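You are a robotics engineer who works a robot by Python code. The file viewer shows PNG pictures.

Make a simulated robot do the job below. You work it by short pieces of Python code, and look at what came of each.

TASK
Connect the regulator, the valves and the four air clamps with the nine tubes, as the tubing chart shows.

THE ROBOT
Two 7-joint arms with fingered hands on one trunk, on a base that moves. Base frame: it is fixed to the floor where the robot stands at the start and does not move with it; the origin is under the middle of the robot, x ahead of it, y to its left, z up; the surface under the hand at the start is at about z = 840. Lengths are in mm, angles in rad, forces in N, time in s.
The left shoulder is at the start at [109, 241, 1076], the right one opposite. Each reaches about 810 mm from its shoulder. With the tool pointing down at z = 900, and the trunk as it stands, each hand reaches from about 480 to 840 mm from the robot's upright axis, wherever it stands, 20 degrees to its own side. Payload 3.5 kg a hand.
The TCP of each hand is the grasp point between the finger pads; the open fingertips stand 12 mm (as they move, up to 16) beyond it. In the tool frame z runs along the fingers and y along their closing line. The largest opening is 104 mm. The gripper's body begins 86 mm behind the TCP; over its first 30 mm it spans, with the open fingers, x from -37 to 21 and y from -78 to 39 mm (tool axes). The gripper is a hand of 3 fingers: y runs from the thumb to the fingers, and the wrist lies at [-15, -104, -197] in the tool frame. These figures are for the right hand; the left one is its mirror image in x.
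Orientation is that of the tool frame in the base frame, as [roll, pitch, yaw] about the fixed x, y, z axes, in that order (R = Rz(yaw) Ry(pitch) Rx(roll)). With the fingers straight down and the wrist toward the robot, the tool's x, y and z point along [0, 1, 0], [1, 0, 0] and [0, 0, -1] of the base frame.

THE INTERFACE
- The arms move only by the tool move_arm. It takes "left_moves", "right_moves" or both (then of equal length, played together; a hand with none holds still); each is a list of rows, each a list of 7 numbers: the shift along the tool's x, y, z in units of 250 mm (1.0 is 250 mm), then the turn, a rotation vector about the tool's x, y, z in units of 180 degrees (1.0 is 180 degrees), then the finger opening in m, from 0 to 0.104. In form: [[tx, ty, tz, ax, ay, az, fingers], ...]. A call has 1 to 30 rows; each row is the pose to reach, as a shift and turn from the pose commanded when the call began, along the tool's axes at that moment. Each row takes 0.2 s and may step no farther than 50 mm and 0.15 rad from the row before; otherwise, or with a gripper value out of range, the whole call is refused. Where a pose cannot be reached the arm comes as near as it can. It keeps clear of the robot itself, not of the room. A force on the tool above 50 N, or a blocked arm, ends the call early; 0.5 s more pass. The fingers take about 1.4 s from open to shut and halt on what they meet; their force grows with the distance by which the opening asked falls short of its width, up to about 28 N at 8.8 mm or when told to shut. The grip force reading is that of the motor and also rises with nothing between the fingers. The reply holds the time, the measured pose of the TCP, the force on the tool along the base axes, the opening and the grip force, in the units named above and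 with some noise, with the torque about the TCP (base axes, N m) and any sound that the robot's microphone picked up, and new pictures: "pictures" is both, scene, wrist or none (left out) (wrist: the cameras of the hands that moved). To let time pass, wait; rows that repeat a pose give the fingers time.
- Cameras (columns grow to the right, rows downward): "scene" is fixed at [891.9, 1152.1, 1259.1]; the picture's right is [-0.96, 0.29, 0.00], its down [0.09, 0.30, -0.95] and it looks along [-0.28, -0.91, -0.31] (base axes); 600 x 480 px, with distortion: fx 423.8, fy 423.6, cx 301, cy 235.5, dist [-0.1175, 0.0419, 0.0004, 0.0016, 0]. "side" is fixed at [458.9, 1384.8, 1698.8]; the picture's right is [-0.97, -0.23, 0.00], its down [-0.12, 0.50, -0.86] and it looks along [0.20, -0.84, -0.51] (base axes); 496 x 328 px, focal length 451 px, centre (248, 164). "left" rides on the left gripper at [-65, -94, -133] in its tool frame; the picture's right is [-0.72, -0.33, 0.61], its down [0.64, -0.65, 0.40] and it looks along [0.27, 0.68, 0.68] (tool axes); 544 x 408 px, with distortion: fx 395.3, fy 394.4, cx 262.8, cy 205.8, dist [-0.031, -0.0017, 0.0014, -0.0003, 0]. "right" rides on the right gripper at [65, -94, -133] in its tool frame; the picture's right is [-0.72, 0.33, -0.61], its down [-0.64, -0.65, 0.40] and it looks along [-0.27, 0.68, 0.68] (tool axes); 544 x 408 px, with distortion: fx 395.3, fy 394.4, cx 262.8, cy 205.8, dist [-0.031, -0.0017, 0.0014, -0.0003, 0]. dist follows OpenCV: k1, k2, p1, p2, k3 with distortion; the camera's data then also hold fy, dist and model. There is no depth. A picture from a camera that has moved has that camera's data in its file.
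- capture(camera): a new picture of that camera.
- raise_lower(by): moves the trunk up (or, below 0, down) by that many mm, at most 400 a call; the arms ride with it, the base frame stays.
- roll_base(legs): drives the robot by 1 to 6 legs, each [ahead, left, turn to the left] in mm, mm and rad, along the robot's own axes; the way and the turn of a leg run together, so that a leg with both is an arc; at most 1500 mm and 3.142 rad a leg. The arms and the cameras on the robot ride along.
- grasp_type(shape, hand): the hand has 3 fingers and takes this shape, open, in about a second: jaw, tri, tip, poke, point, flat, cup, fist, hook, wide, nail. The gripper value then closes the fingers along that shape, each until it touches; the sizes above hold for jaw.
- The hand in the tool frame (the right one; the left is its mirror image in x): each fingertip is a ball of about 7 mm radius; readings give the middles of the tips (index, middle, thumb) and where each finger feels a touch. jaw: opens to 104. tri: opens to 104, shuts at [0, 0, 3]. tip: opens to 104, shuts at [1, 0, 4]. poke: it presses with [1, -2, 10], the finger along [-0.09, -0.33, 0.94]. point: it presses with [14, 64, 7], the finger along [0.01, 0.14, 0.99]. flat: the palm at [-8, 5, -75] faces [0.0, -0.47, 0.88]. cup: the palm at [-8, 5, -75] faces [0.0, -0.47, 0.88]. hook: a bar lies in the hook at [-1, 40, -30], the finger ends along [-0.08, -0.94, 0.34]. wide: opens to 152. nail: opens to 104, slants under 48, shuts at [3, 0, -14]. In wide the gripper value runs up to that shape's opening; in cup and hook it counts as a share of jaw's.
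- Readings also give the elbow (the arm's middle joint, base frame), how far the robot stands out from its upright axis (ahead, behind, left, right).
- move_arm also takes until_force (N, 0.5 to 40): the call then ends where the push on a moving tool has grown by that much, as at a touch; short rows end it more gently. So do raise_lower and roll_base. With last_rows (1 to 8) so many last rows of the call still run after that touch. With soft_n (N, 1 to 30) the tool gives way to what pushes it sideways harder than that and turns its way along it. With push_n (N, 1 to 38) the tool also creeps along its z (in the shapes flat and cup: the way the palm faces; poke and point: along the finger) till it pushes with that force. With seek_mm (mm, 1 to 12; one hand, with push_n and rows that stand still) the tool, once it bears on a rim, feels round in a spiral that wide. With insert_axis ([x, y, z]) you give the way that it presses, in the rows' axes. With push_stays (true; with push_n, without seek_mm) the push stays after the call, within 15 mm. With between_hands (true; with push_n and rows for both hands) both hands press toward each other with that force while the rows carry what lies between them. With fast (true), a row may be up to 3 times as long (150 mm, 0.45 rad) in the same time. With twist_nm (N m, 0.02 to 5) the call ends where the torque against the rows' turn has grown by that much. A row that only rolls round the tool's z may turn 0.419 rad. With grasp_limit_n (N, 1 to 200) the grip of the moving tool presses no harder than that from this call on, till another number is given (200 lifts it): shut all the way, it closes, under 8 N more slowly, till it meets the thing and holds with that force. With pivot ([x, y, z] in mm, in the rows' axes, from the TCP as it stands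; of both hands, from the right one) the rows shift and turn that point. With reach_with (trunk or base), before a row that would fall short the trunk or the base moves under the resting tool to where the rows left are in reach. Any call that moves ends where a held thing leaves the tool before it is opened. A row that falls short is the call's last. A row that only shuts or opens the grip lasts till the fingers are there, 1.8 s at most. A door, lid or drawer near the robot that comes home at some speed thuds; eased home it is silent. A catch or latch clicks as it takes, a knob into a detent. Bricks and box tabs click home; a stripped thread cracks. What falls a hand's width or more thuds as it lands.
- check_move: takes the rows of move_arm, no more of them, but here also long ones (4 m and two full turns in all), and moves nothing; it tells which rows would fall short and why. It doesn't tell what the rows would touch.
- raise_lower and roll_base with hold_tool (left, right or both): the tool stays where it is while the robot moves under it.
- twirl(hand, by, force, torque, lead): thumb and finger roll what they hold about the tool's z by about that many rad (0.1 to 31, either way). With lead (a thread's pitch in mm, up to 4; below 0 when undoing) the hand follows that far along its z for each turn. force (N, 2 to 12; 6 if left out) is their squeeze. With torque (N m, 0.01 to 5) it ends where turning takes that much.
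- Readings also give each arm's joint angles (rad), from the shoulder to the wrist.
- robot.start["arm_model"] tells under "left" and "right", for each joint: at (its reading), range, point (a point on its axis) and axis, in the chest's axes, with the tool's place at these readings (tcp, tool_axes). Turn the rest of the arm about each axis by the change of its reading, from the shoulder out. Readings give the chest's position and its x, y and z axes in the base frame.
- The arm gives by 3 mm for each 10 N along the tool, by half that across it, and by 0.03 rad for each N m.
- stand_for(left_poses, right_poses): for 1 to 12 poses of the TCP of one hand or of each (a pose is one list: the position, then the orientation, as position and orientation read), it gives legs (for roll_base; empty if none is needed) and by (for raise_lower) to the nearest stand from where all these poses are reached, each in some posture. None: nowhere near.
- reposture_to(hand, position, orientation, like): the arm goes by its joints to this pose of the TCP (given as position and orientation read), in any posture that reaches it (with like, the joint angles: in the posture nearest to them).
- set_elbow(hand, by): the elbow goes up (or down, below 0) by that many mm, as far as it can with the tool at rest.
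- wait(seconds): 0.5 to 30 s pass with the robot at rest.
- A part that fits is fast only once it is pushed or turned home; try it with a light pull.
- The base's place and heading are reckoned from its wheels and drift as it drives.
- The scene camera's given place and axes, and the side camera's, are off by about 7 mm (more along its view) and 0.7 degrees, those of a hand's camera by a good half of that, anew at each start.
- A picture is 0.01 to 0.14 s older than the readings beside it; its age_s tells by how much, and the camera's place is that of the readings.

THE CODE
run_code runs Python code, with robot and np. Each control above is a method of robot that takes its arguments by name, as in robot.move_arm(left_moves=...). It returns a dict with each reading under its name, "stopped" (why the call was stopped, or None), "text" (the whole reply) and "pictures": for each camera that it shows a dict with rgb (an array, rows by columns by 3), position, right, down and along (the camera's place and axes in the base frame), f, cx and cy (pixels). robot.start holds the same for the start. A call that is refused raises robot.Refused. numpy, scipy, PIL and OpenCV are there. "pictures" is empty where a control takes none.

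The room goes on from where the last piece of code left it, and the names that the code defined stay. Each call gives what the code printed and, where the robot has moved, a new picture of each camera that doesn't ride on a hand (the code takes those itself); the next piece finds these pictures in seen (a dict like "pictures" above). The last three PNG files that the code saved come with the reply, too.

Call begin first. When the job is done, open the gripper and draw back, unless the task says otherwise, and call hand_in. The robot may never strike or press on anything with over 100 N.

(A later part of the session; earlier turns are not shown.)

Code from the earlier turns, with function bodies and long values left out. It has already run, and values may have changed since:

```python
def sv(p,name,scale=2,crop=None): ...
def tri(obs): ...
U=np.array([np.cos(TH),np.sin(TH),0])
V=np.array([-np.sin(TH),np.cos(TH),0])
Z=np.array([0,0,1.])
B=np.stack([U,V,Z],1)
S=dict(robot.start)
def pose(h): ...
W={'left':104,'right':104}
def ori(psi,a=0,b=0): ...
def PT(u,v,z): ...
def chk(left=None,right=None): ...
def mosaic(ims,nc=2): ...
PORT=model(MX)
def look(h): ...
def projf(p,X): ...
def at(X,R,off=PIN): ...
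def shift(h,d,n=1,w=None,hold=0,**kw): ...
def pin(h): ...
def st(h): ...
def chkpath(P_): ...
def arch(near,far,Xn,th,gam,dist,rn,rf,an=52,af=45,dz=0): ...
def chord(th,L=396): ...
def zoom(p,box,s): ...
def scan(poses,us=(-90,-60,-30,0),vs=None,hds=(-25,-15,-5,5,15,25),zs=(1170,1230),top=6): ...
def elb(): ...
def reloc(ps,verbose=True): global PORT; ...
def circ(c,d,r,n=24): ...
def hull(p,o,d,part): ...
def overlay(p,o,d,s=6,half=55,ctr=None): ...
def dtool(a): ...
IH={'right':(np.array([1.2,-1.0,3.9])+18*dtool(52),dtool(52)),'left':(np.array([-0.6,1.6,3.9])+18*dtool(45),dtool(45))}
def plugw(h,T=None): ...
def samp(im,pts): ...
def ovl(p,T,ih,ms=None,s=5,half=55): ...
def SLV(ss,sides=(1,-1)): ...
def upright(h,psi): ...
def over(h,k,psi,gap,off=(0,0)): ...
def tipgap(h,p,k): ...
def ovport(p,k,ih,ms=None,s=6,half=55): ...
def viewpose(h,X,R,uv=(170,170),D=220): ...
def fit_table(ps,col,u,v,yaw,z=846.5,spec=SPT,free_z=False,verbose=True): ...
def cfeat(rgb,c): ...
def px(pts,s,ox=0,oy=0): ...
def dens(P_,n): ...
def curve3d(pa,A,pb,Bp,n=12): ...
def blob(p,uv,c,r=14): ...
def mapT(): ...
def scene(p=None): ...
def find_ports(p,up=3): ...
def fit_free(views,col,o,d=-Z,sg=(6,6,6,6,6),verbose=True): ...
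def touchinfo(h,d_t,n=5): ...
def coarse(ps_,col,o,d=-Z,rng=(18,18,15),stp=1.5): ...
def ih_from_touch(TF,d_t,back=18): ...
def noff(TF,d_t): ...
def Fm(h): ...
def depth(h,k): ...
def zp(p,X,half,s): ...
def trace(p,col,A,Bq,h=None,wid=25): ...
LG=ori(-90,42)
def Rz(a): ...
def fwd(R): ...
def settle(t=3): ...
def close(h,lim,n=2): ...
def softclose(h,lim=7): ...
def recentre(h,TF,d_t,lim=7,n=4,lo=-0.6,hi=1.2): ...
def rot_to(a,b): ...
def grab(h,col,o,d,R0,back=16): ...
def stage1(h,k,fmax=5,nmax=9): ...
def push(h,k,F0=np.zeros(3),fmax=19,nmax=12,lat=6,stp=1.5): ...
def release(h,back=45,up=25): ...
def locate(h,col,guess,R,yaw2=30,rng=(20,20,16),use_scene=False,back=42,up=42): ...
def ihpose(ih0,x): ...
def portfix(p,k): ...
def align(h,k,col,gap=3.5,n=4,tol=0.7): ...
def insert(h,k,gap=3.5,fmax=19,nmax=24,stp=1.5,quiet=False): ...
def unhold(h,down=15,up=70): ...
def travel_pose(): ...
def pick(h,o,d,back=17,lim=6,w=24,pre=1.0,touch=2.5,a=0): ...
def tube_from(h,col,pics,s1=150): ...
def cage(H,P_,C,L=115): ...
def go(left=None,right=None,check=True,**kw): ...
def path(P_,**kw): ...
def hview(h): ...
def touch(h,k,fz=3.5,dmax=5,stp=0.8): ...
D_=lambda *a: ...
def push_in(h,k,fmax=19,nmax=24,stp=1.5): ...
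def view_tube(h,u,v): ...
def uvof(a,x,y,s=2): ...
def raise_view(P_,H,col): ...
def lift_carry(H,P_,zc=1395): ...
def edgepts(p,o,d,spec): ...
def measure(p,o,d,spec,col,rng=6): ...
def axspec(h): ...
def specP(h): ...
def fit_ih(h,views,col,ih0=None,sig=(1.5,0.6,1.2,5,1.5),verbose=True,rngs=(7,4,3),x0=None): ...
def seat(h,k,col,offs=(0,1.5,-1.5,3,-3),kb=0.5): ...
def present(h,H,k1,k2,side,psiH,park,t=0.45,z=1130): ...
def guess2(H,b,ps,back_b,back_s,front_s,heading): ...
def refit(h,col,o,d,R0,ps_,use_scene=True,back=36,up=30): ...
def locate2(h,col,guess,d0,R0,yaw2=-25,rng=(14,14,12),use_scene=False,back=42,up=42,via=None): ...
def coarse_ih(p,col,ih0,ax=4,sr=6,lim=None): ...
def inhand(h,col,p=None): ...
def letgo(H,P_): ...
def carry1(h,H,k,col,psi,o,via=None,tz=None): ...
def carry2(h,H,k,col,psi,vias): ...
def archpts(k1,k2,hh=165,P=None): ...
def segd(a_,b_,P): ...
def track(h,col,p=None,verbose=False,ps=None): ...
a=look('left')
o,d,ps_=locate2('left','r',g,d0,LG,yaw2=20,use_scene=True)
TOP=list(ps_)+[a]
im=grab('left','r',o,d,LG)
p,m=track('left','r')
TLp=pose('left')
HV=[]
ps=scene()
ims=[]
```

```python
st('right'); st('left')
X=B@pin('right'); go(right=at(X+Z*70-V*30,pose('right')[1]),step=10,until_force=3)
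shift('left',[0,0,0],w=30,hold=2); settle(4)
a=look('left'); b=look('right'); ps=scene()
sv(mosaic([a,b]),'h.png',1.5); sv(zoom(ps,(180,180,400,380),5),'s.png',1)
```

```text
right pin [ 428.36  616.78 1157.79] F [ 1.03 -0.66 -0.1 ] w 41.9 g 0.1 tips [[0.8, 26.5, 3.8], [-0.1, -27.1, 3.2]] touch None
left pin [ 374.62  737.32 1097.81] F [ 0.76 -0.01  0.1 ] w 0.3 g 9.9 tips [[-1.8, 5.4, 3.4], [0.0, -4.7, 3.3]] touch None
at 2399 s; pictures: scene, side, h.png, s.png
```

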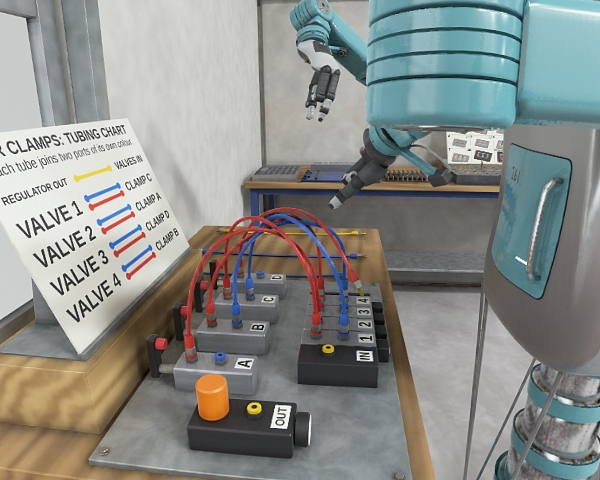

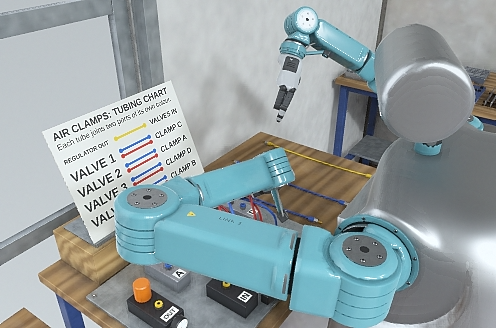

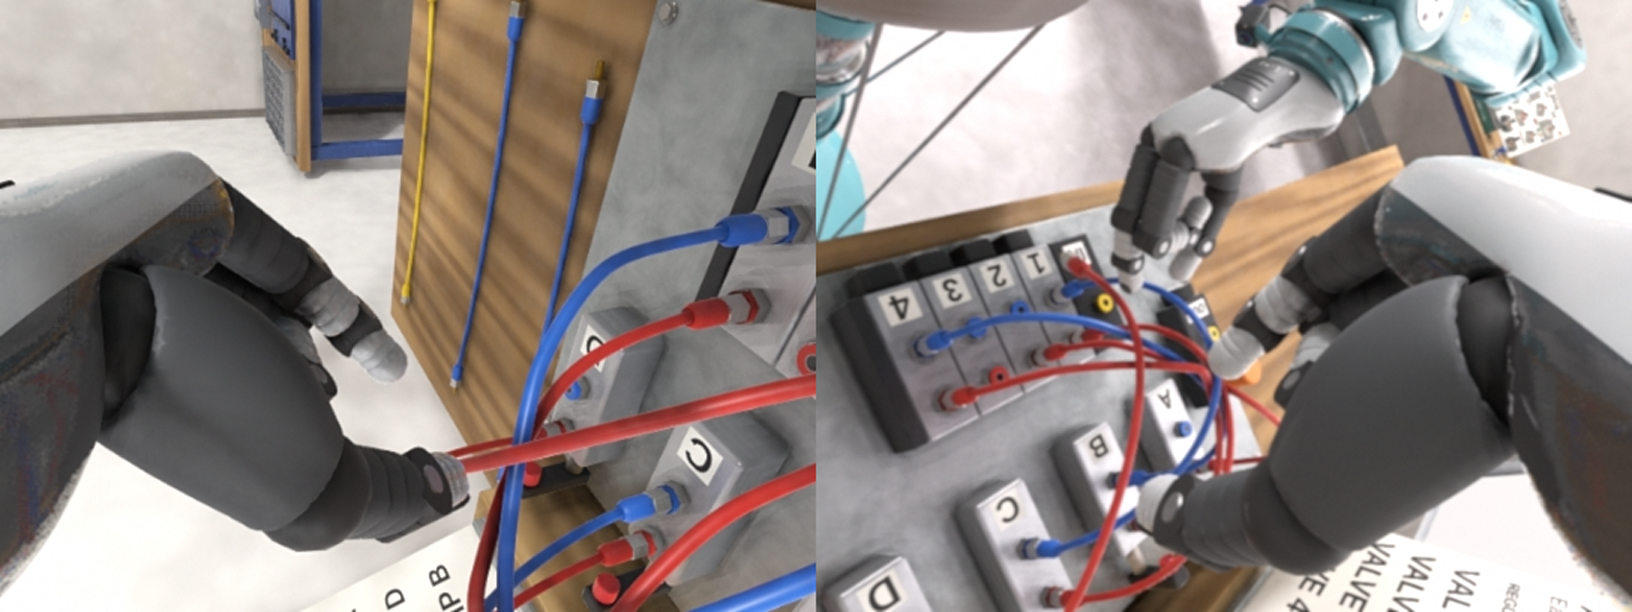

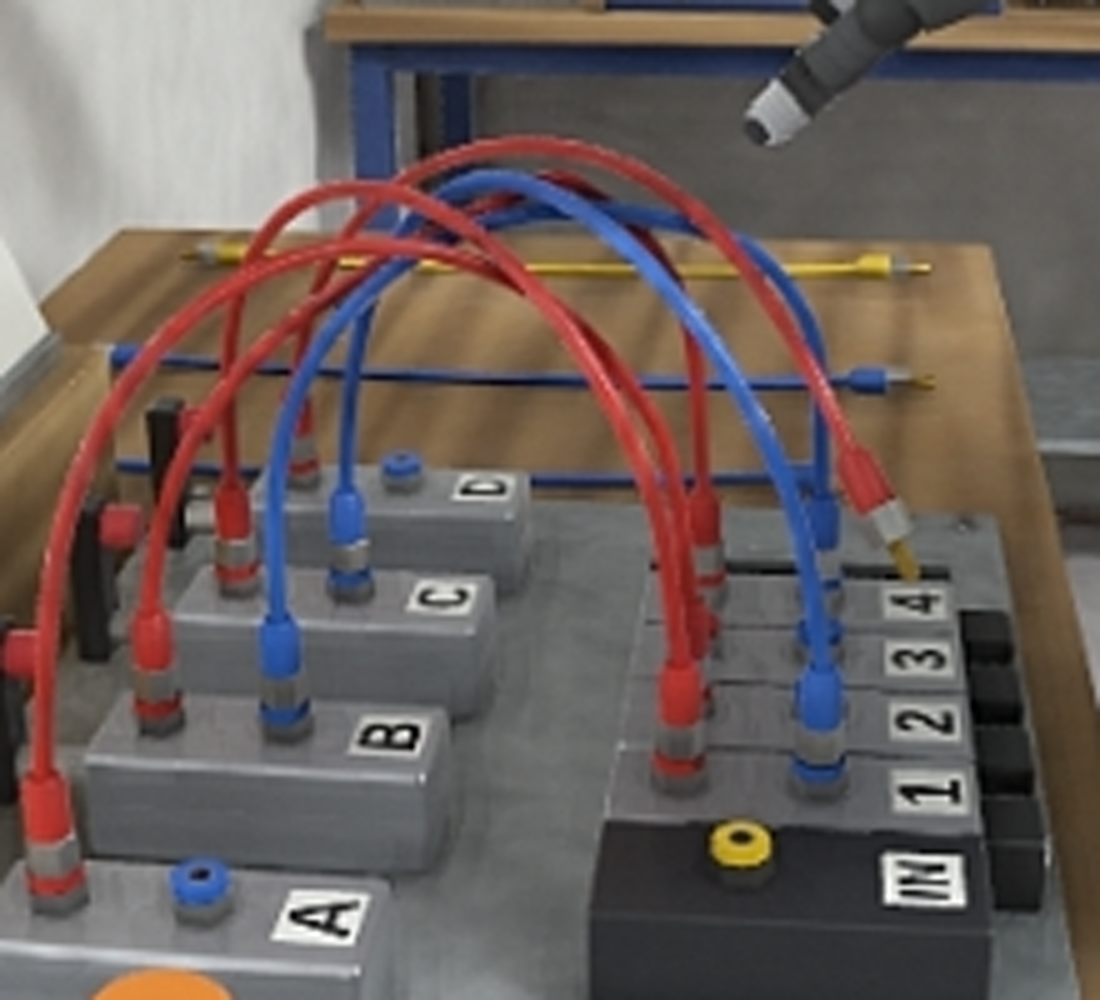

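```python
def hp(i,x,y): return (HV[i],px([(x,y)],4)[0]+HV[i]['box'])
J={'midPIPdisc':[hp(0,414,410),hp(1,378,520)],'midDIPdisc':[hp(0,483,337),hp(1,470,440)],'thIPdisc':[hp(0,477,437),hp(1,490,513)],'idxDIPdisc':[hp(0,357,492),hp(1,349,582)],
'midMCP':[hp(0,368,125),hp(1,315,290),hp(2,500,195)],'idxMCP':[hp(0,290,115),hp(1,262,270),hp(2,372,120)],'idxPIP':[hp(0,290,378),hp(1,275,478),hp(2,292,428)],'midPIP':[hp(0,368,408),hp(1,345,510),hp(2,372,500)],'thMCP':[hp(0,505,275),hp(1,515,365)],'idxtip':[hp(0,342,560),hp(1,355,625),hp(2,258,605)]}
for k,v in J.items():
    X,e=tri(v); print(k,(TLp[1].T@(X-TLp[0])).round(0),np.round(e,1))
sv(mosaic(TOP[:2]),'t1.png',1.8); sv(mosaic([TOP[2],HV[0]]),'t2.png',1.8)
```

```text
midPIPdisc [ 20.  21. -31.] [0. 0.]
midDIPdisc [ 16.  -5. -42.] [0.1 0.1]
thIPdisc [  9. -20. -18.] [0.2 0.2]
idxDIPdisc [  6.  18. -11.] [0.4 0.4]
midMCP [ 11.  32. -79.] [0.4 1.5 1.2]
idxMCP [-12.  27. -78.] [1.2 3.  2.6]
idxPIP [ -3.  30. -34.] [0.9 0.1 0.9]
midPIP [ 12.  24. -30.] [0.8 0.9 0.8]
thMCP [  5. -27. -51.] [0.5 0.5]
idxtip [-1. 10.  5.] [1.5 0.3 1.7]
at 2399 s; pictures: t1.png, t2.png
```

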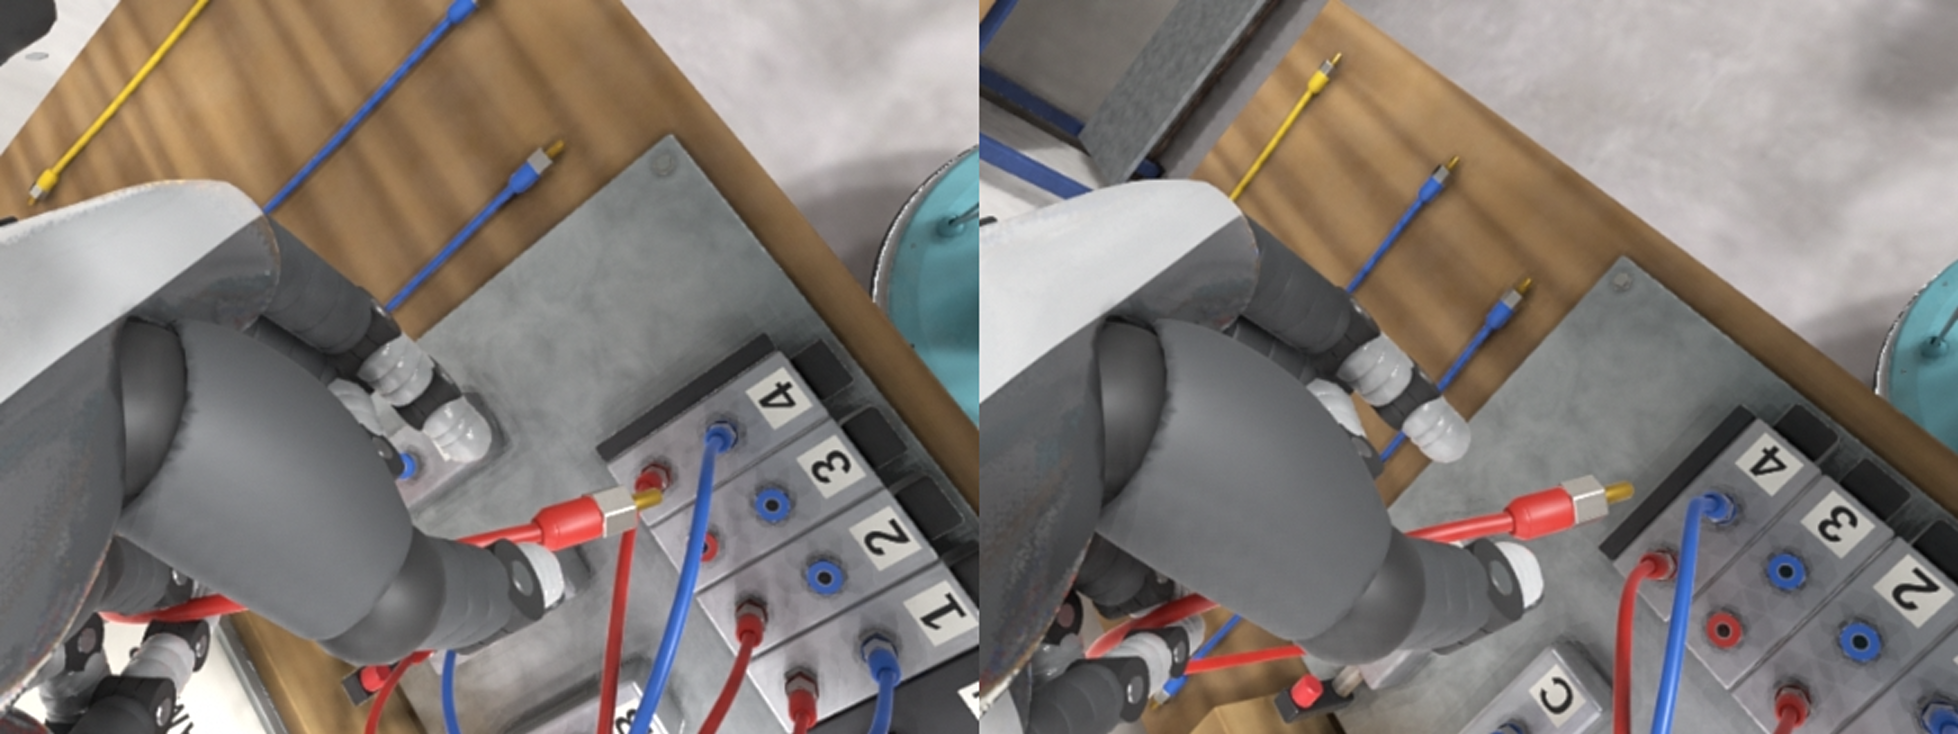

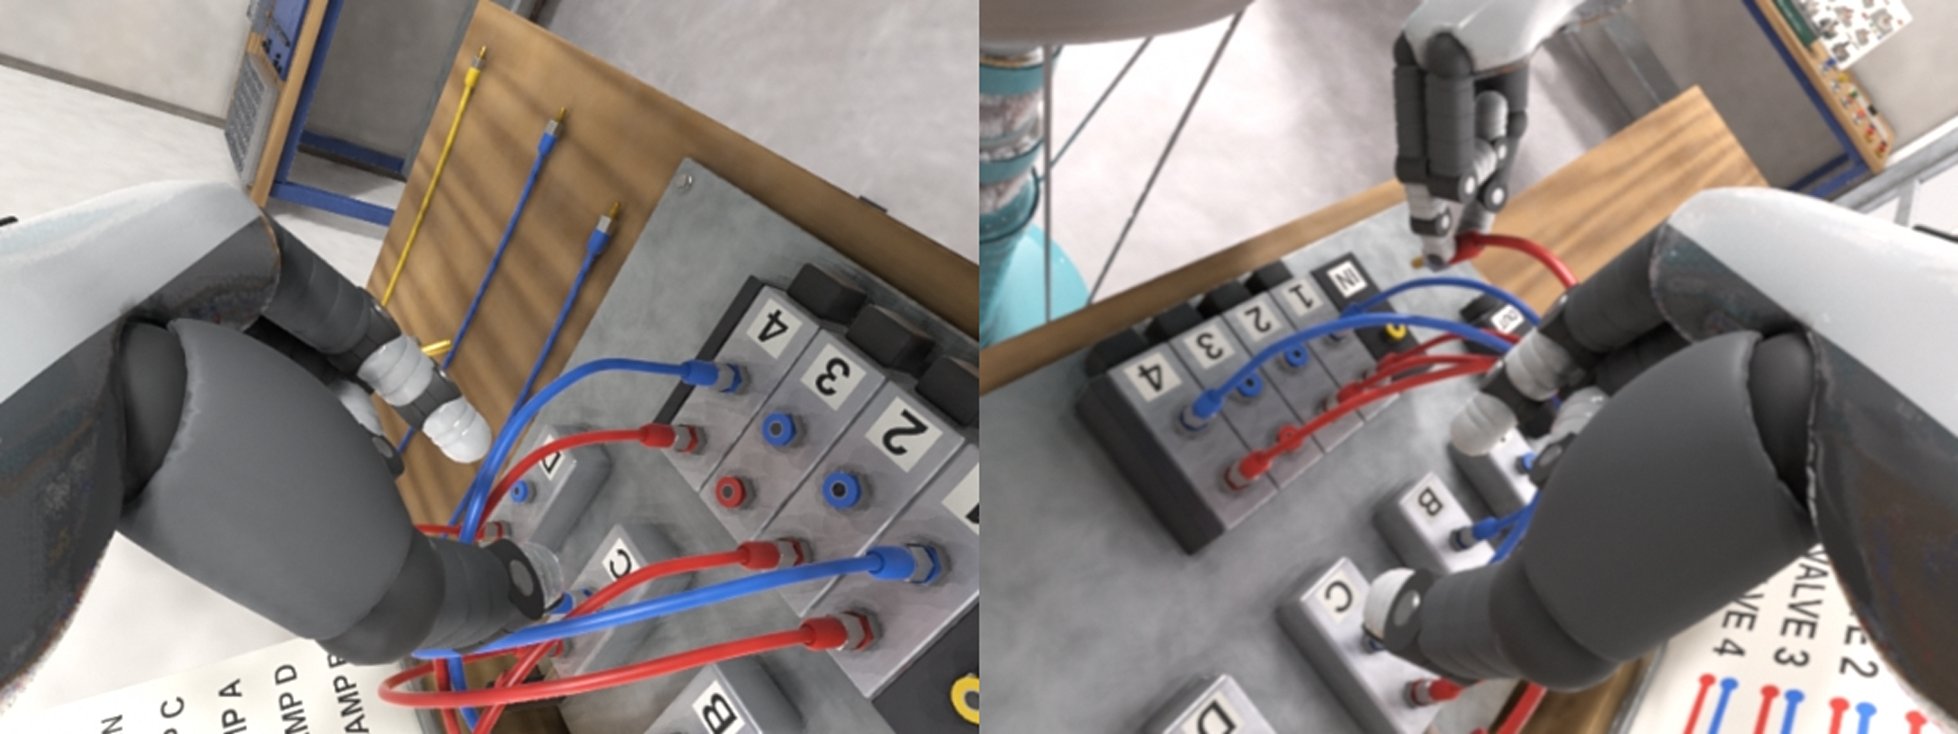

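```python
A2={'4b':[(685,370),(610,364),(560,381),(510,430),(478,490),(465,540)],'4r':[(640,434),(590,437),(540,456),(500,490),(480,525)],'2r':[(740,556),(680,563),(620,585),(570,625),(520,675)],'1b':[(868,561),(780,577),(680,601),(580,624),(490,643)],'1r':[(803,635),(720,645),(620,670),(520,691),(420,698)]}
S2={'4b':[(826,520),(820,420),(818,340),(790,280),(740,240),(680,215),(600,210)],'4r':[(704,510),(697,400),(685,310),(650,250),(600,195)],'2r':[(692,630),(678,500),(650,410),(600,340),(530,290),(440,252)],'1b':[(820,690),(800,530),(760,420),(690,310),(600,215),(520,180)],'1r':[(680,690),(660,510),(620,400),(550,300),(460,220),(380,188)]}
TUB={}
for k in A2:
    c=curve3d(TOP[2],px(A2[k],1.8),ps,px(S2[k],5)+[180,180],n=9); TUB[k]=c-PORT[k]
    print(k,[(B.T@(x-PORT['3r'])).round().astype(int).tolist() for x in c])
HM=[((-1,10,4),7),((-1,18,-11),7),((-4,28,-33),8.5),((-10,27,-78),10)],[((10,-5,-42),7),((12,22,-31),8.5),((11,29,-79),11)],[((-1,-12,3),7),((1,-20,-18),8),((-2,-28,-50),12),((-5,-35,-85),18)],[((0,8,-95),24),((5,-25,-125),30),((10,-55,-150),30),((15,-104,-197),45)]
SPH=[]
for ci,ch_ in enumerate(HM):
    for (a_,ra),(b_,rb) in zip(ch_[:-1],ch_[1:]):
        for t in np.linspace(0,1,6): SPH.append((*(np.array(a_)*(1-t)+np.array(b_)*t),ra*(1-t)+rb*t,ci))
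SPH=np.array(SPH)
def obst(keys):
    O=[]
    for k in keys:
        c=TUB[k] if k in TUB else np.array([Z*34,Z*60+U*3,Z*90+U*10]); c=np.vstack([Z*34,c[c[:,2]>42]])
        pts=[Z*z for z in range(0,34,4)]; rr=[7]*len(pts)
        for a_,b_ in zip(c[:-1],c[1:]):
            for t in np.linspace(0,1,6): pts.append(a_*(1-t)+b_*t); rr.append(3)
        O+=[(*(PORT[k]+q),r,k) for q,r in zip(pts,rr)]
    return np.array([o_[:4] for o_ in O],float),[o_[4] for o_ in O]
def clearance(h,T,O):
    Q=SPH[:,:3]*([1,1,1] if h=='left' else [-1,1,1]); X=T[0]+Q@T[1].T
    Dm=np.linalg.norm(X[:,None]-O[0][None,:,:3],axis=2)-SPH[:,3:4]-O[0][None,:,3]
    i,j=np.unravel_index(Dm.argmin(),Dm.shape); return round(Dm[i,j]),['idx','mid','thumb','palm'][int(SPH[i,4])],O[1][j]
O=obst(['4b','4r','2r','1b','1r'])
for h,psis in (('left',(-115,-105,-95,-85,-75)),('right',(55,65,75,85))):
  for a_ in (35,45,55):
    print(h,a_,[(psi,[clearance(h,at(PORT['3r']+Z*z,ori(psi,a_ if h=='left' else -a_)),O) for z in (15,36)]) for psi in psis])
```

```text
4b [[-42, -49, 29], [-41, -51, 56], [-41, -42, 90], [-34, -36, 114], [-23, -30, 129], [-9, -22, 141], [4, -12, 149], [17, -2, 155], [29, 10, 158]]
4r [[3, -46, 31], [5, -46, 50], [4, -40, 71], [4, -33, 91], [7, -26, 108], [11, -20, 122], [16, -13, 133], [20, -4, 143], [23, 6, 152]]
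2r [[-2, 45, 33], [-1, 45, 54], [3, 45, 73], [7, 46, 91], [13, 49, 106], [19, 53, 119], [27, 58, 130], [35, 62, 139], [45, 66, 146]]
1b [[-49, 85, 31], [-45, 85, 61], [-39, 84, 85], [-32, 83, 105], [-24, 81, 121], [-14, 78, 135], [-3, 74, 148], [9, 70, 160], [23, 63, 171]]
1r [[-4, 89, 33], [-1, 87, 61], [3, 86, 86], [10, 84, 107], [19, 82, 125], [30, 79, 139], [44, 73, 152], [60, 64, 163], [83, 51, 170]]
left 35 [(-115, [(0, 'palm', '1b'), (5, 'thumb', '2r')]), (-105, [(7, 'thumb', '2r'), (7, 'mid', '4b')]), (-95, [(2, 'mid', '4b'), (-1, 'mid', '4b')]), (-85, [(-3, 'mid', '4b'), (-9, 'mid', '4b')]), (-75, [(-6, 'idx', '4b'), (-10, 'idx', '4b')])]
left 45 [(-115, [(2, 'thumb', '2r'), (5, 'thumb', '1b')]), (-105, [(7, 'thumb', '2r'), (11, 'thumb', '2r')]), (-95, [(9, 'mid', '4b'), (4, 'mid', '4b')]), (-85, [(-1, 'mid', '4b'), (-4, 'mid', '4b')]), (-75, [(-11, 'mid', '4b'), (-10, 'mid', '4b')])]
left 55 [(-115, [(2, 'thumb', '2r'), (4, 'thumb', '1b')]), (-105, [(8, 'thumb', '2r'), (12, 'thumb', '2r')]), (-95, [(7, 'idx', '4b'), (9, 'mid', '4b')]), (-85, [(1, 'idx', '4b'), (1, 'mid', '4b')]), (-75, [(-5, 'mid', '4b'), (-9, 'mid', '4b')])]
right 35 [(55, [(-4, 'idx', '2r'), (-3, 'idx', '2r')]), (65, [(0, 'idx', '2r'), (2, 'idx', '2r')]), (75, [(4, 'idx', '2r'), (7, 'thumb', '4b')]), (85, [(0, 'thumb', '4b'), (-3, 'thumb', '4b')])]
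right 45 [(55, [(-6, 'idx', '2r'), (-3, 'idx', '2r')]), (65, [(-1, 'idx', '2r'), (4, 'idx', '2r')]), (75, [(5, 'idx', '2r'), (10, 'idx', '2r')]), (85, [(9, 'thumb', '4b'), (4, 'thumb', '4b')])]
right 55 [(55, [(-7, 'idx', '2r'), (-2, 'idx', '2r')]), (65, [(0, 'idx', '2r'), (5, 'idx', '2r')]), (75, [(6, 'idx', '2r'), (11, 'idx', '2r')]), (85, [(8, 'thumb', '4b'), (10, 'thumb', '4b')])]
at 2399 s; pictures: none, as the robot has not moved
```

```python
Xs,e=tri([(b,px([(1078,265)],1.5,816)[0]),(ps,px([(868,478)],5)[0]+[180,180])]); print(B.T@Xs,e, B.T@(Xs-PORT['3r']))
d0=D_(-0.42,0.25,-0.87); d0/=np.linalg.norm(d0); g=Xs+d0*21
Rt=rot_to(-Z,d0); O=obst(['4b','4r','2r','1b','1r'])
for psi in (-120,-110,-100,-90,-80):
    R0=ori(psi,42); Xv=g+Rt@(Z*58-fwd(R0)*42-R0[:,1]*18)
    print(psi,'grab',clearance('left',at(g-d0*16,Rt@R0),O),'view',clearance('left',at(Xv,Rt@R0),O),chk(left=[at(Xv,Rt@R0),at(g-d0*16,Rt@R0)]).split('\n')[0][:120])
```

```text
[341.68 780.41 983.89] [0.049348342875018665, 0.04934834287527955] [-61.29  51.19  82.16]
-120 grab (14, 'thumb', '1b') view (32, 'thumb', '1b') every row is in reach
-110 grab (17, 'thumb', '1b') view (40, 'thumb', '1b') every row is in reach
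-100 grab (20, 'thumb', '1b') view (46, 'thumb', '1b') every row is in reach
-90 grab (21, 'thumb', '1b') view (53, 'thumb', '1b') every row is in reach
-80 grab (23, 'thumb', '1b') view (59, 'thumb', '1b') every row is in reach
at 2399 s; pictures: scene, side
```

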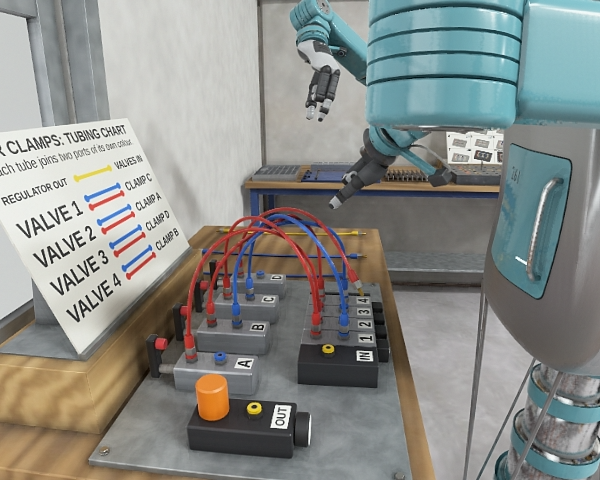

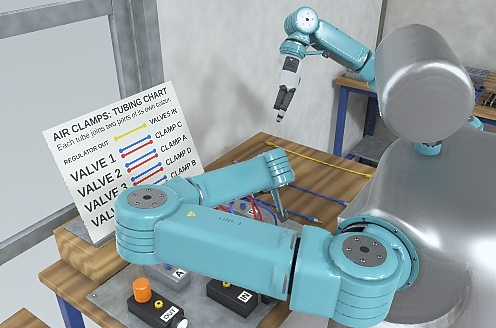

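```python
o,d,ps_=locate2('left','r',g,d0,LG,yaw2=-22,use_scene=True,via=D_(-5,0,55)); elb(); sv(mosaic(ps_),'h.png',1.5)
```

```text
coarse [332.84 787.67 965.58] score 12.3
plug [332.46 789.33 966.77] dir [-0.5   0.37 -0.78] pts [34, 32, 10] rms 0.29 sd [0.06 0.12 0.18 0.41 0.44]
elbows [ 285.97 1104.83 1337.4 ] [ 253.08  343.06 1292.4 ]
at 2413 s; pictures: scene, side, o.png, h.png
```

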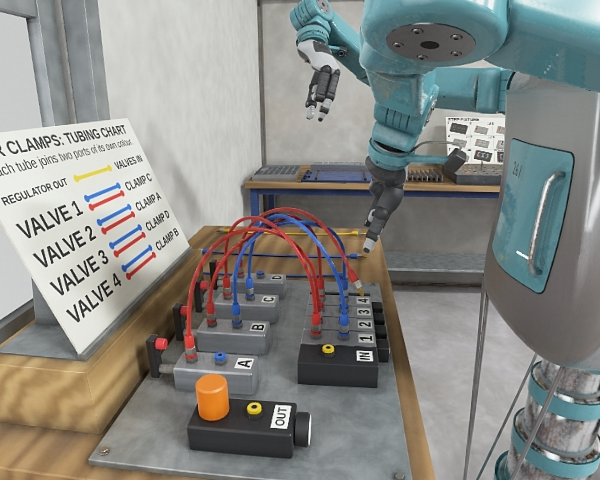

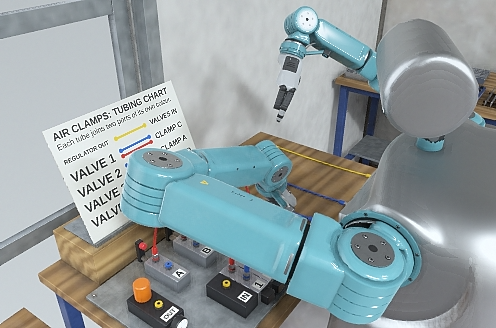

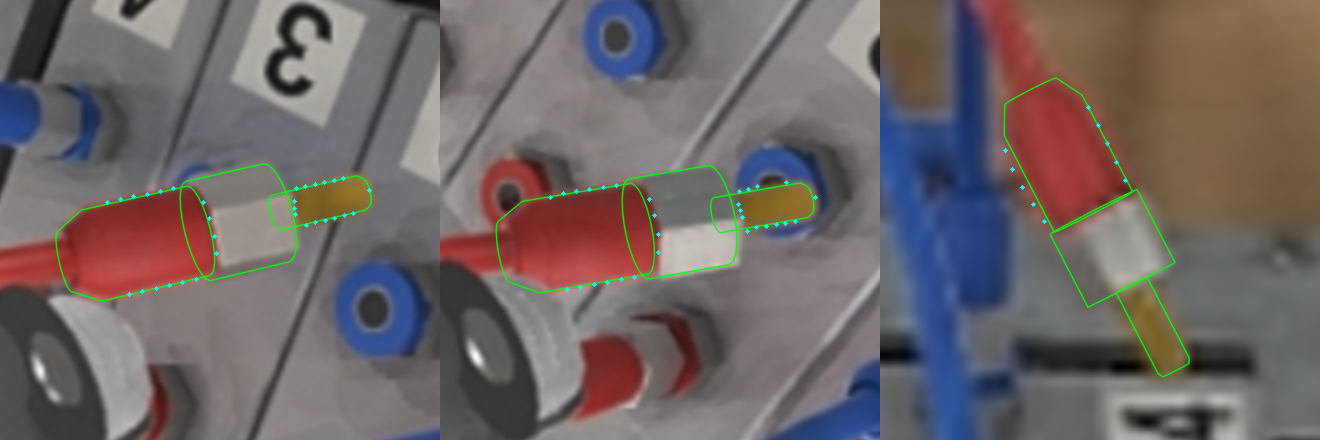

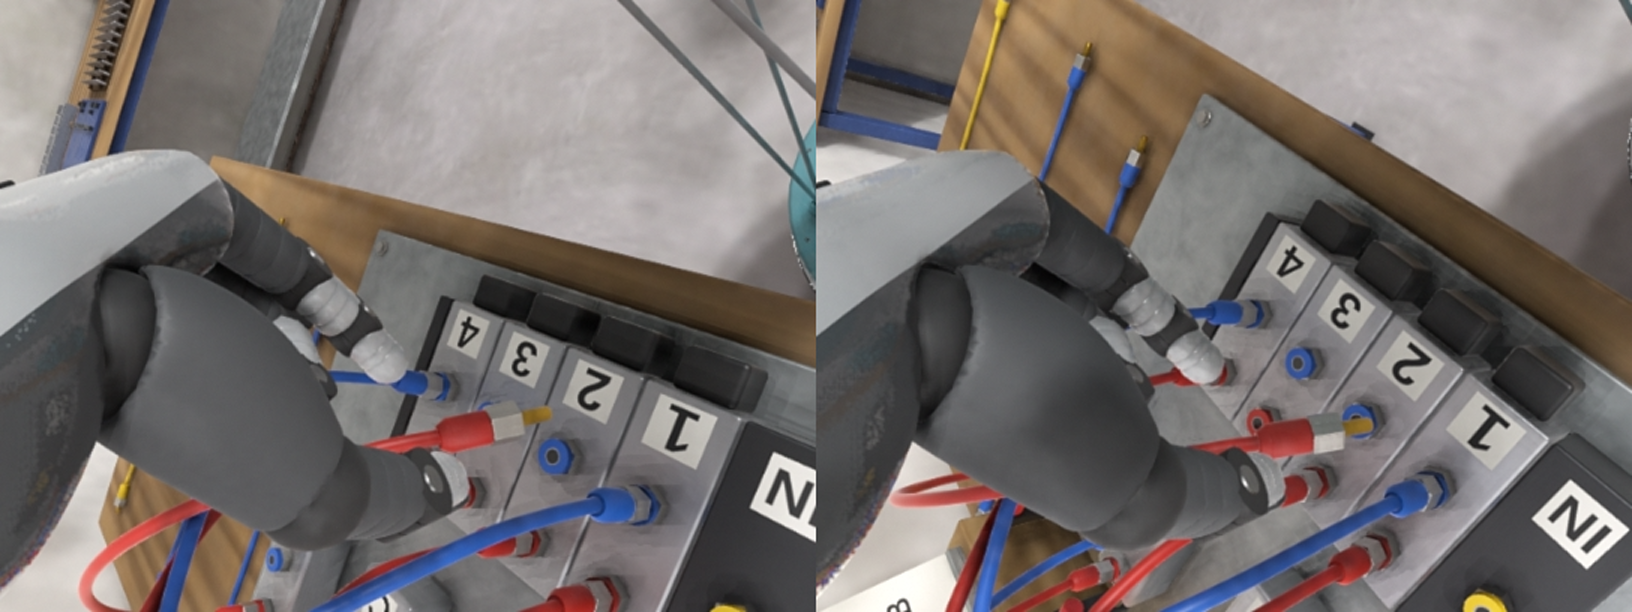

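```python
im=grab('left','r',o,d,LG); st('left'); sv(im,'g.png',1.5)
WP=[(-98,35,(-55,22)),(-102,20,(-28,6)),(-104,10,(0,0)),(-104,-14,(0,0))]
for psi,gap,of in WP: print(clearance('left',over('left','3r',psi,gap,of),O))
print(chk(left=[over('left','3r',*w) for w in WP]).split('\n')[0])
go(left=over('left','3r',*WP[0]),step=5,astep=0.04,until_force=3)
p,m=track('left','r'); print('piv',p['piv'],p['npts']); st('left'); elb()
sv(p,'h.png',1.5); sv(zoom(scene(),(200,180,420,380),5),'s.png',1)
```

```text
touch [[0.0, 7.0, 4.1], [-0.2, -5.9, 3.0]] tips [[-1.6, 12.9, 3.1], [0.2, -11.3, 3.0]] | n of touch [-0.4   0.45] n of tips [1.46 0.18] gap 24.2 g 3.1
 offset -0.56
 in hand score 24.3 [-0.01  0.4   0.12] yaw 0.8 d [-0.65  0.01  0.76]
left pin [340.67 784.57 978.84] F [-0.49  0.66  0.6 ] w 10.5 g 4.5 tips [[0.8, 12.5, 4.0], [-0.8, -12.3, 3.4]] touch [[-0.3, 8.6, 4.2], None, [-0.6, -5.8, 3.7]]
(37, 'thumb', '1b')
(19, 'mid', '4b')
(9, 'mid', '4b')
(7, 'thumb', '2r')
every row is in reach
piv -7.7 [26]
left pin [347.36 751.44 966.05] F [-0.19  0.46 -0.1 ] w 12.1 g 4.3 tips [[-0.5, 12.2, 3.8], [0.2, -12.1, 3.3]] touch [[0.7, 6.6, 4.2], None, [-0.4, -6.5, 2.7]]
elbows [ 277.16 1135.5  1207.3 ] [ 251.7   341.95 1290.1 ]
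at 2431 s; pictures: scene, side, g.png, h.png, s.png
```

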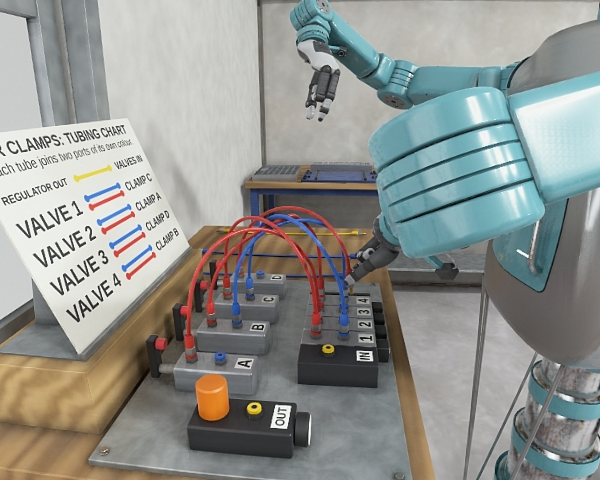

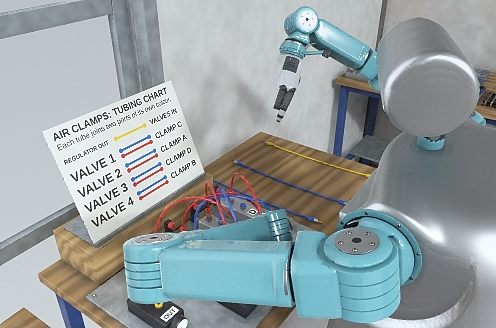

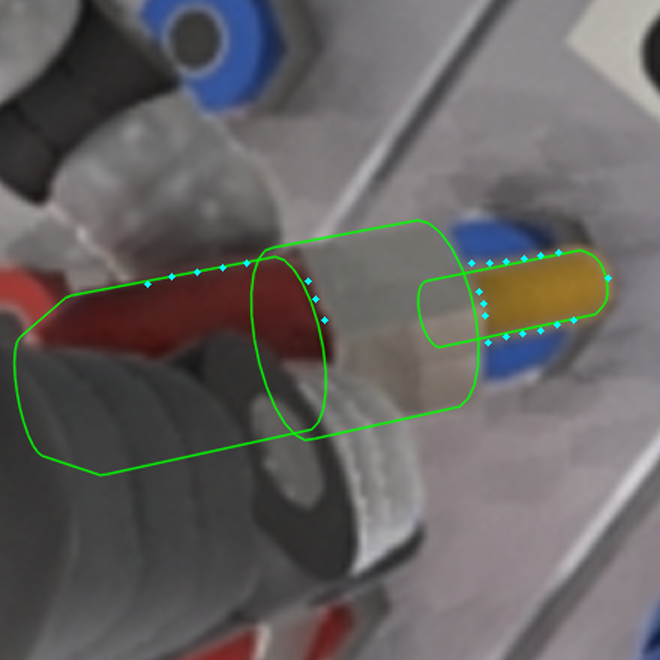

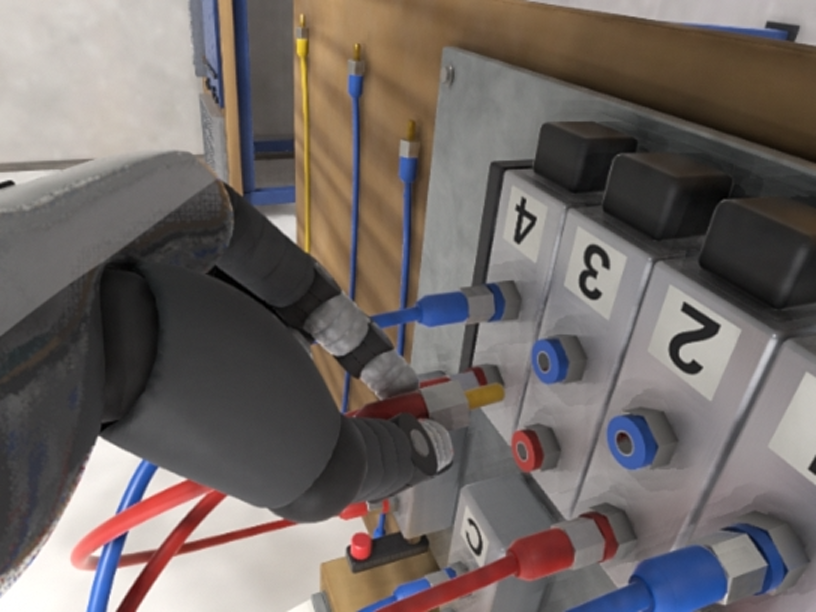

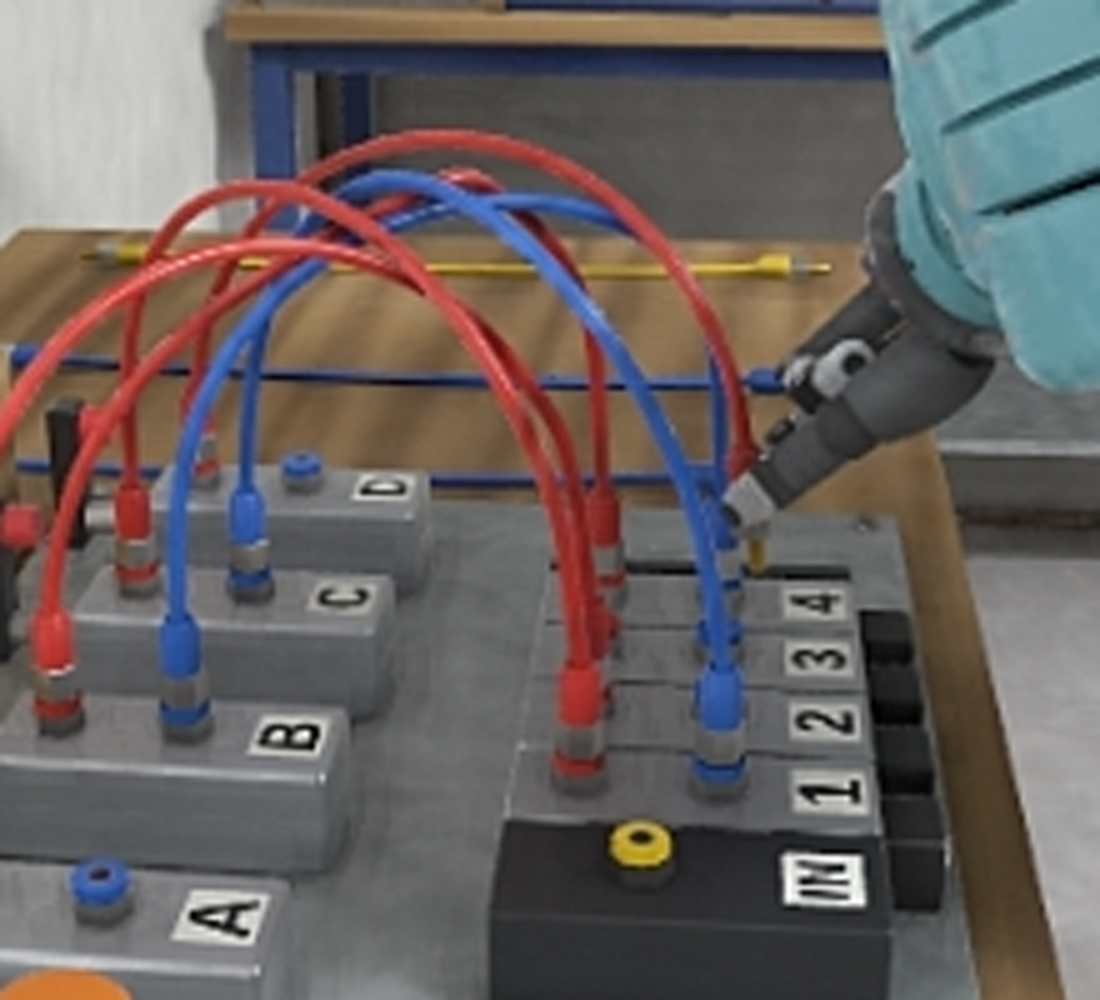

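```python
print(W)
close('left',10); st('left'); settle(1); st('left')
print(S['text'][:1500] if 'text' in S else '')
```

```text
{'left': 0, 'right': 40}
left pin [347.36 751.44 966.15] F [0.91 0.16 0.4 ] w 12.1 g 4.5 tips [[-0.5, 12.2, 3.8], [0.2, -12.1, 3.3]] touch [[0.0, 6.5, 3.7], None, [0.3, -6.4, 2.9]]
left pin [347.4  751.35 966.15] F [ 0.09  0.04 -0.3 ] w 12.1 g 4.7 tips [[-0.5, 12.2, 3.8], [0.2, -12.1, 3.3]] touch [[-0.2, 7.3, 4.0], None, [0.4, -6.0, 3.2]]
time: 2432.6
left_position: [606.3, 562.0, 968.8]
left_orientation: [-3.124, -0.71, -0.548]
left_contact_force: [0.1, 0.0, -0.3]
left_mean force: [-0.01, 0.18, -0.02]
left_ft_torque: [-0.01, 0.0, 0.01]
left_width: 12.1
left_grip_force: 4.7
left_shape: tip
left_fingertips: [[-0.5, 12.2, 3.8], [8.1, -3.7, -55.8], [0.2, -12.1, 3.3]]
left_touch: [[-0.2, 7.3, 4.0], -, [0.4, -6.0, 3.2]]
left_joint angles: [1.438, 0.4, -1.932, 2.147, 0.274, -0.801, 0.281]
left_elbow: [690.6, 943.0, 1207.3]
right_position: [619.5, 380.0, 1231.5]
right_orientation: [-3.123, 0.215, -3.055]
right_contact_force: [-0.1, -0.4, 0.0]
right_mean force: [-0.13, 0.17, -0.08]
right_ft_torque: [0.0, 0.02, 0.0]
right_width: 41.9
right_grip_force: 0.0
right_shape: tip
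right_fingertips: [[0.8, 26.5, 3.8], [-8.8, -2.2, -47.2], [-0.1, -27.1, 3.2]]
right_joint angles: [1.628, 0.881, -1.04, 1.578, 2.11, -1.681, -1.194]
right_elbow: [363.4, 219.6, 1290.1]
trunk travel left (down, up): [-377.0, 377.0]
robot x, y, heading: [267.5, 737.2, -0.331]
stands out: [516.0, 240.0, 398.0, 532.0]
chest position: [293.8, 727.5, 1282.3]
chest axes: [[0.9426, -0.3254, -0.0747], [0.3263, 0.9453, 0.0], [0.0706, -0.0244, 0.9972]]
at 2433 s; pictures: scene, side
```

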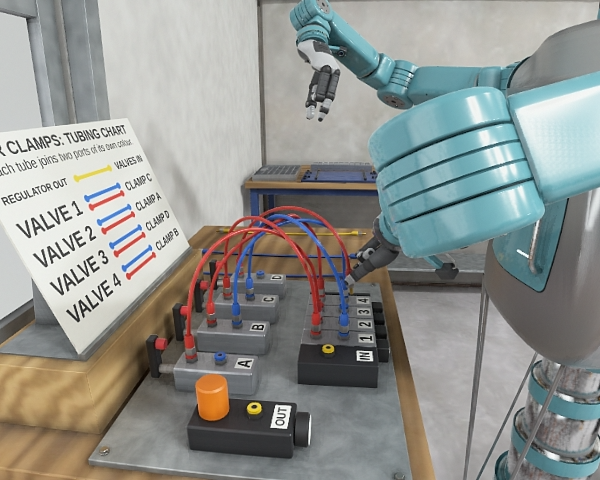

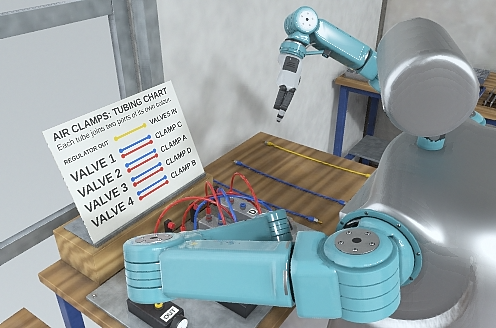

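```python
for lim in (12,14.5,17,19.5,22):
    close('left',lim,2); settle(0.5); print(lim,S['left_grip_force'],S['left_width'],S['left_fingertips'],S['left_touch'])
    if S['left_grip_force']>9.2: break
p,m=track('left','r'); print('piv',p['piv'],p['npts'])
```

```text
12 5.4 12.9 [[-0.6, 12.1, 3.3], [7.8, -3.4, -56.6], [0.2, -12.1, 3.3]] [[-0.3, 7.1, 4.1], None, [1.1, -5.7, 2.8]]
14.5 6.2 11.8 [[-1.0, 11.8, 4.2], [7.4, -3.0, -59.5], [0.2, -12.1, 3.3]] [[-0.3, 8.0, 3.7], None, [0.2, -6.7, 3.0]]
17 7.8 11.9 [[-1.5, 11.9, 3.8], [7.4, -3.0, -59.5], [0.4, -11.0, 2.1]] [[-0.8, 8.3, 4.0], None, [-0.5, -6.6, 2.7]]
19.5 8.6 11.9 [[-0.7, 11.2, 2.8], [7.4, -3.0, -59.5], [-1.8, -11.7, 2.9]] [[-0.8, 7.1, 3.7], None, [-1.0, -6.5, 3.2]]
22 9.8 11.0 [[-0.7, 12.3, 4.3], [7.4, -3.0, -59.5], [-1.8, -11.7, 2.9]] [[-0.5, 8.4, 4.5], None, [0.5, -5.8, 2.9]]
piv -8.1 [26]
at 2438 s; pictures: scene, side
```

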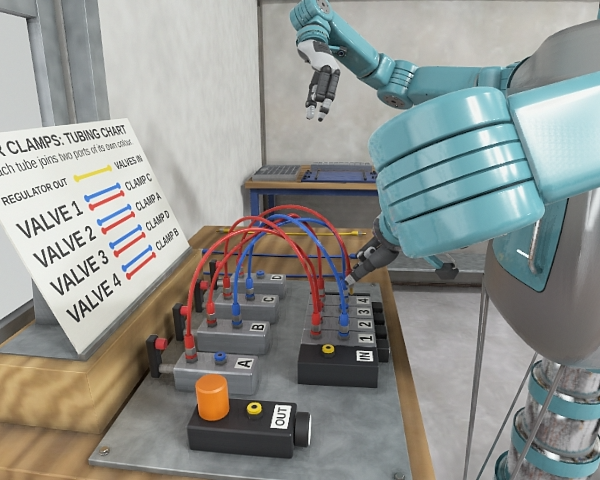

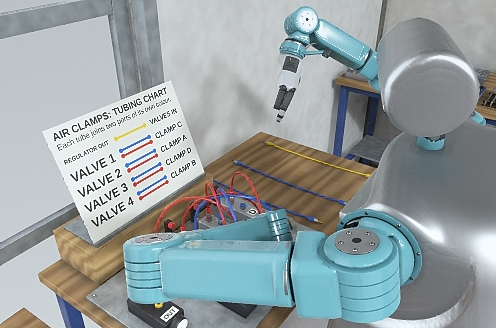

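```python
for w in WP[1:3]:
    go(left=over('left','3r',*w),step=3,astep=0.04,until_force=3)
    p,m=track('left','r'); print('piv',p['piv'],p['npts'],clearance('left',pose('left'),O)); st('left')
go(left=over('left','3r',-104,8),step=3,astep=0.04,until_force=3)
p,m=track('left','r'); print('piv',p['piv'],p['npts'],B.T@plugw('left')[1],clearance('left',over('left','3r',-104,-14),O))
sv(ovport(p,'3r',IH['left'],m[0],6,70),'o.png',1); sv(p,'h.png',1.5); sv(zoom(scene(),(200,180,420,380),5),'s.png',1)
```

```text
piv -6.2 [26] (21, 'mid', '4b')
left pin [375.87 735.86 953.08] F [ 0.15 -0.37 -0.3 ] w 10.0 g 10.0 tips [[-0.7, 12.3, 4.3], [0.0, -11.1, 3.1]] touch [[0.0, 7.3, 4.4], None, [0.3, -6.2, 3.4]]
piv -4.3 [26] (12, 'thumb', '2r')
left pin [401.16 731.02 940.51] F [-0.67  0.05  0.1 ] w 10.0 g 10.0 tips [[-0.7, 12.3, 4.3], [0.0, -11.1, 3.1]] touch [[0.4, 8.1, 4.2], None, [0.2, -6.0, 2.0]]
piv -3.5 [25] [ 0.01 -0.   -1.  ] (7, 'thumb', '2r')
at 2446 s; pictures: scene, side, o.png, h.png, s.png
```

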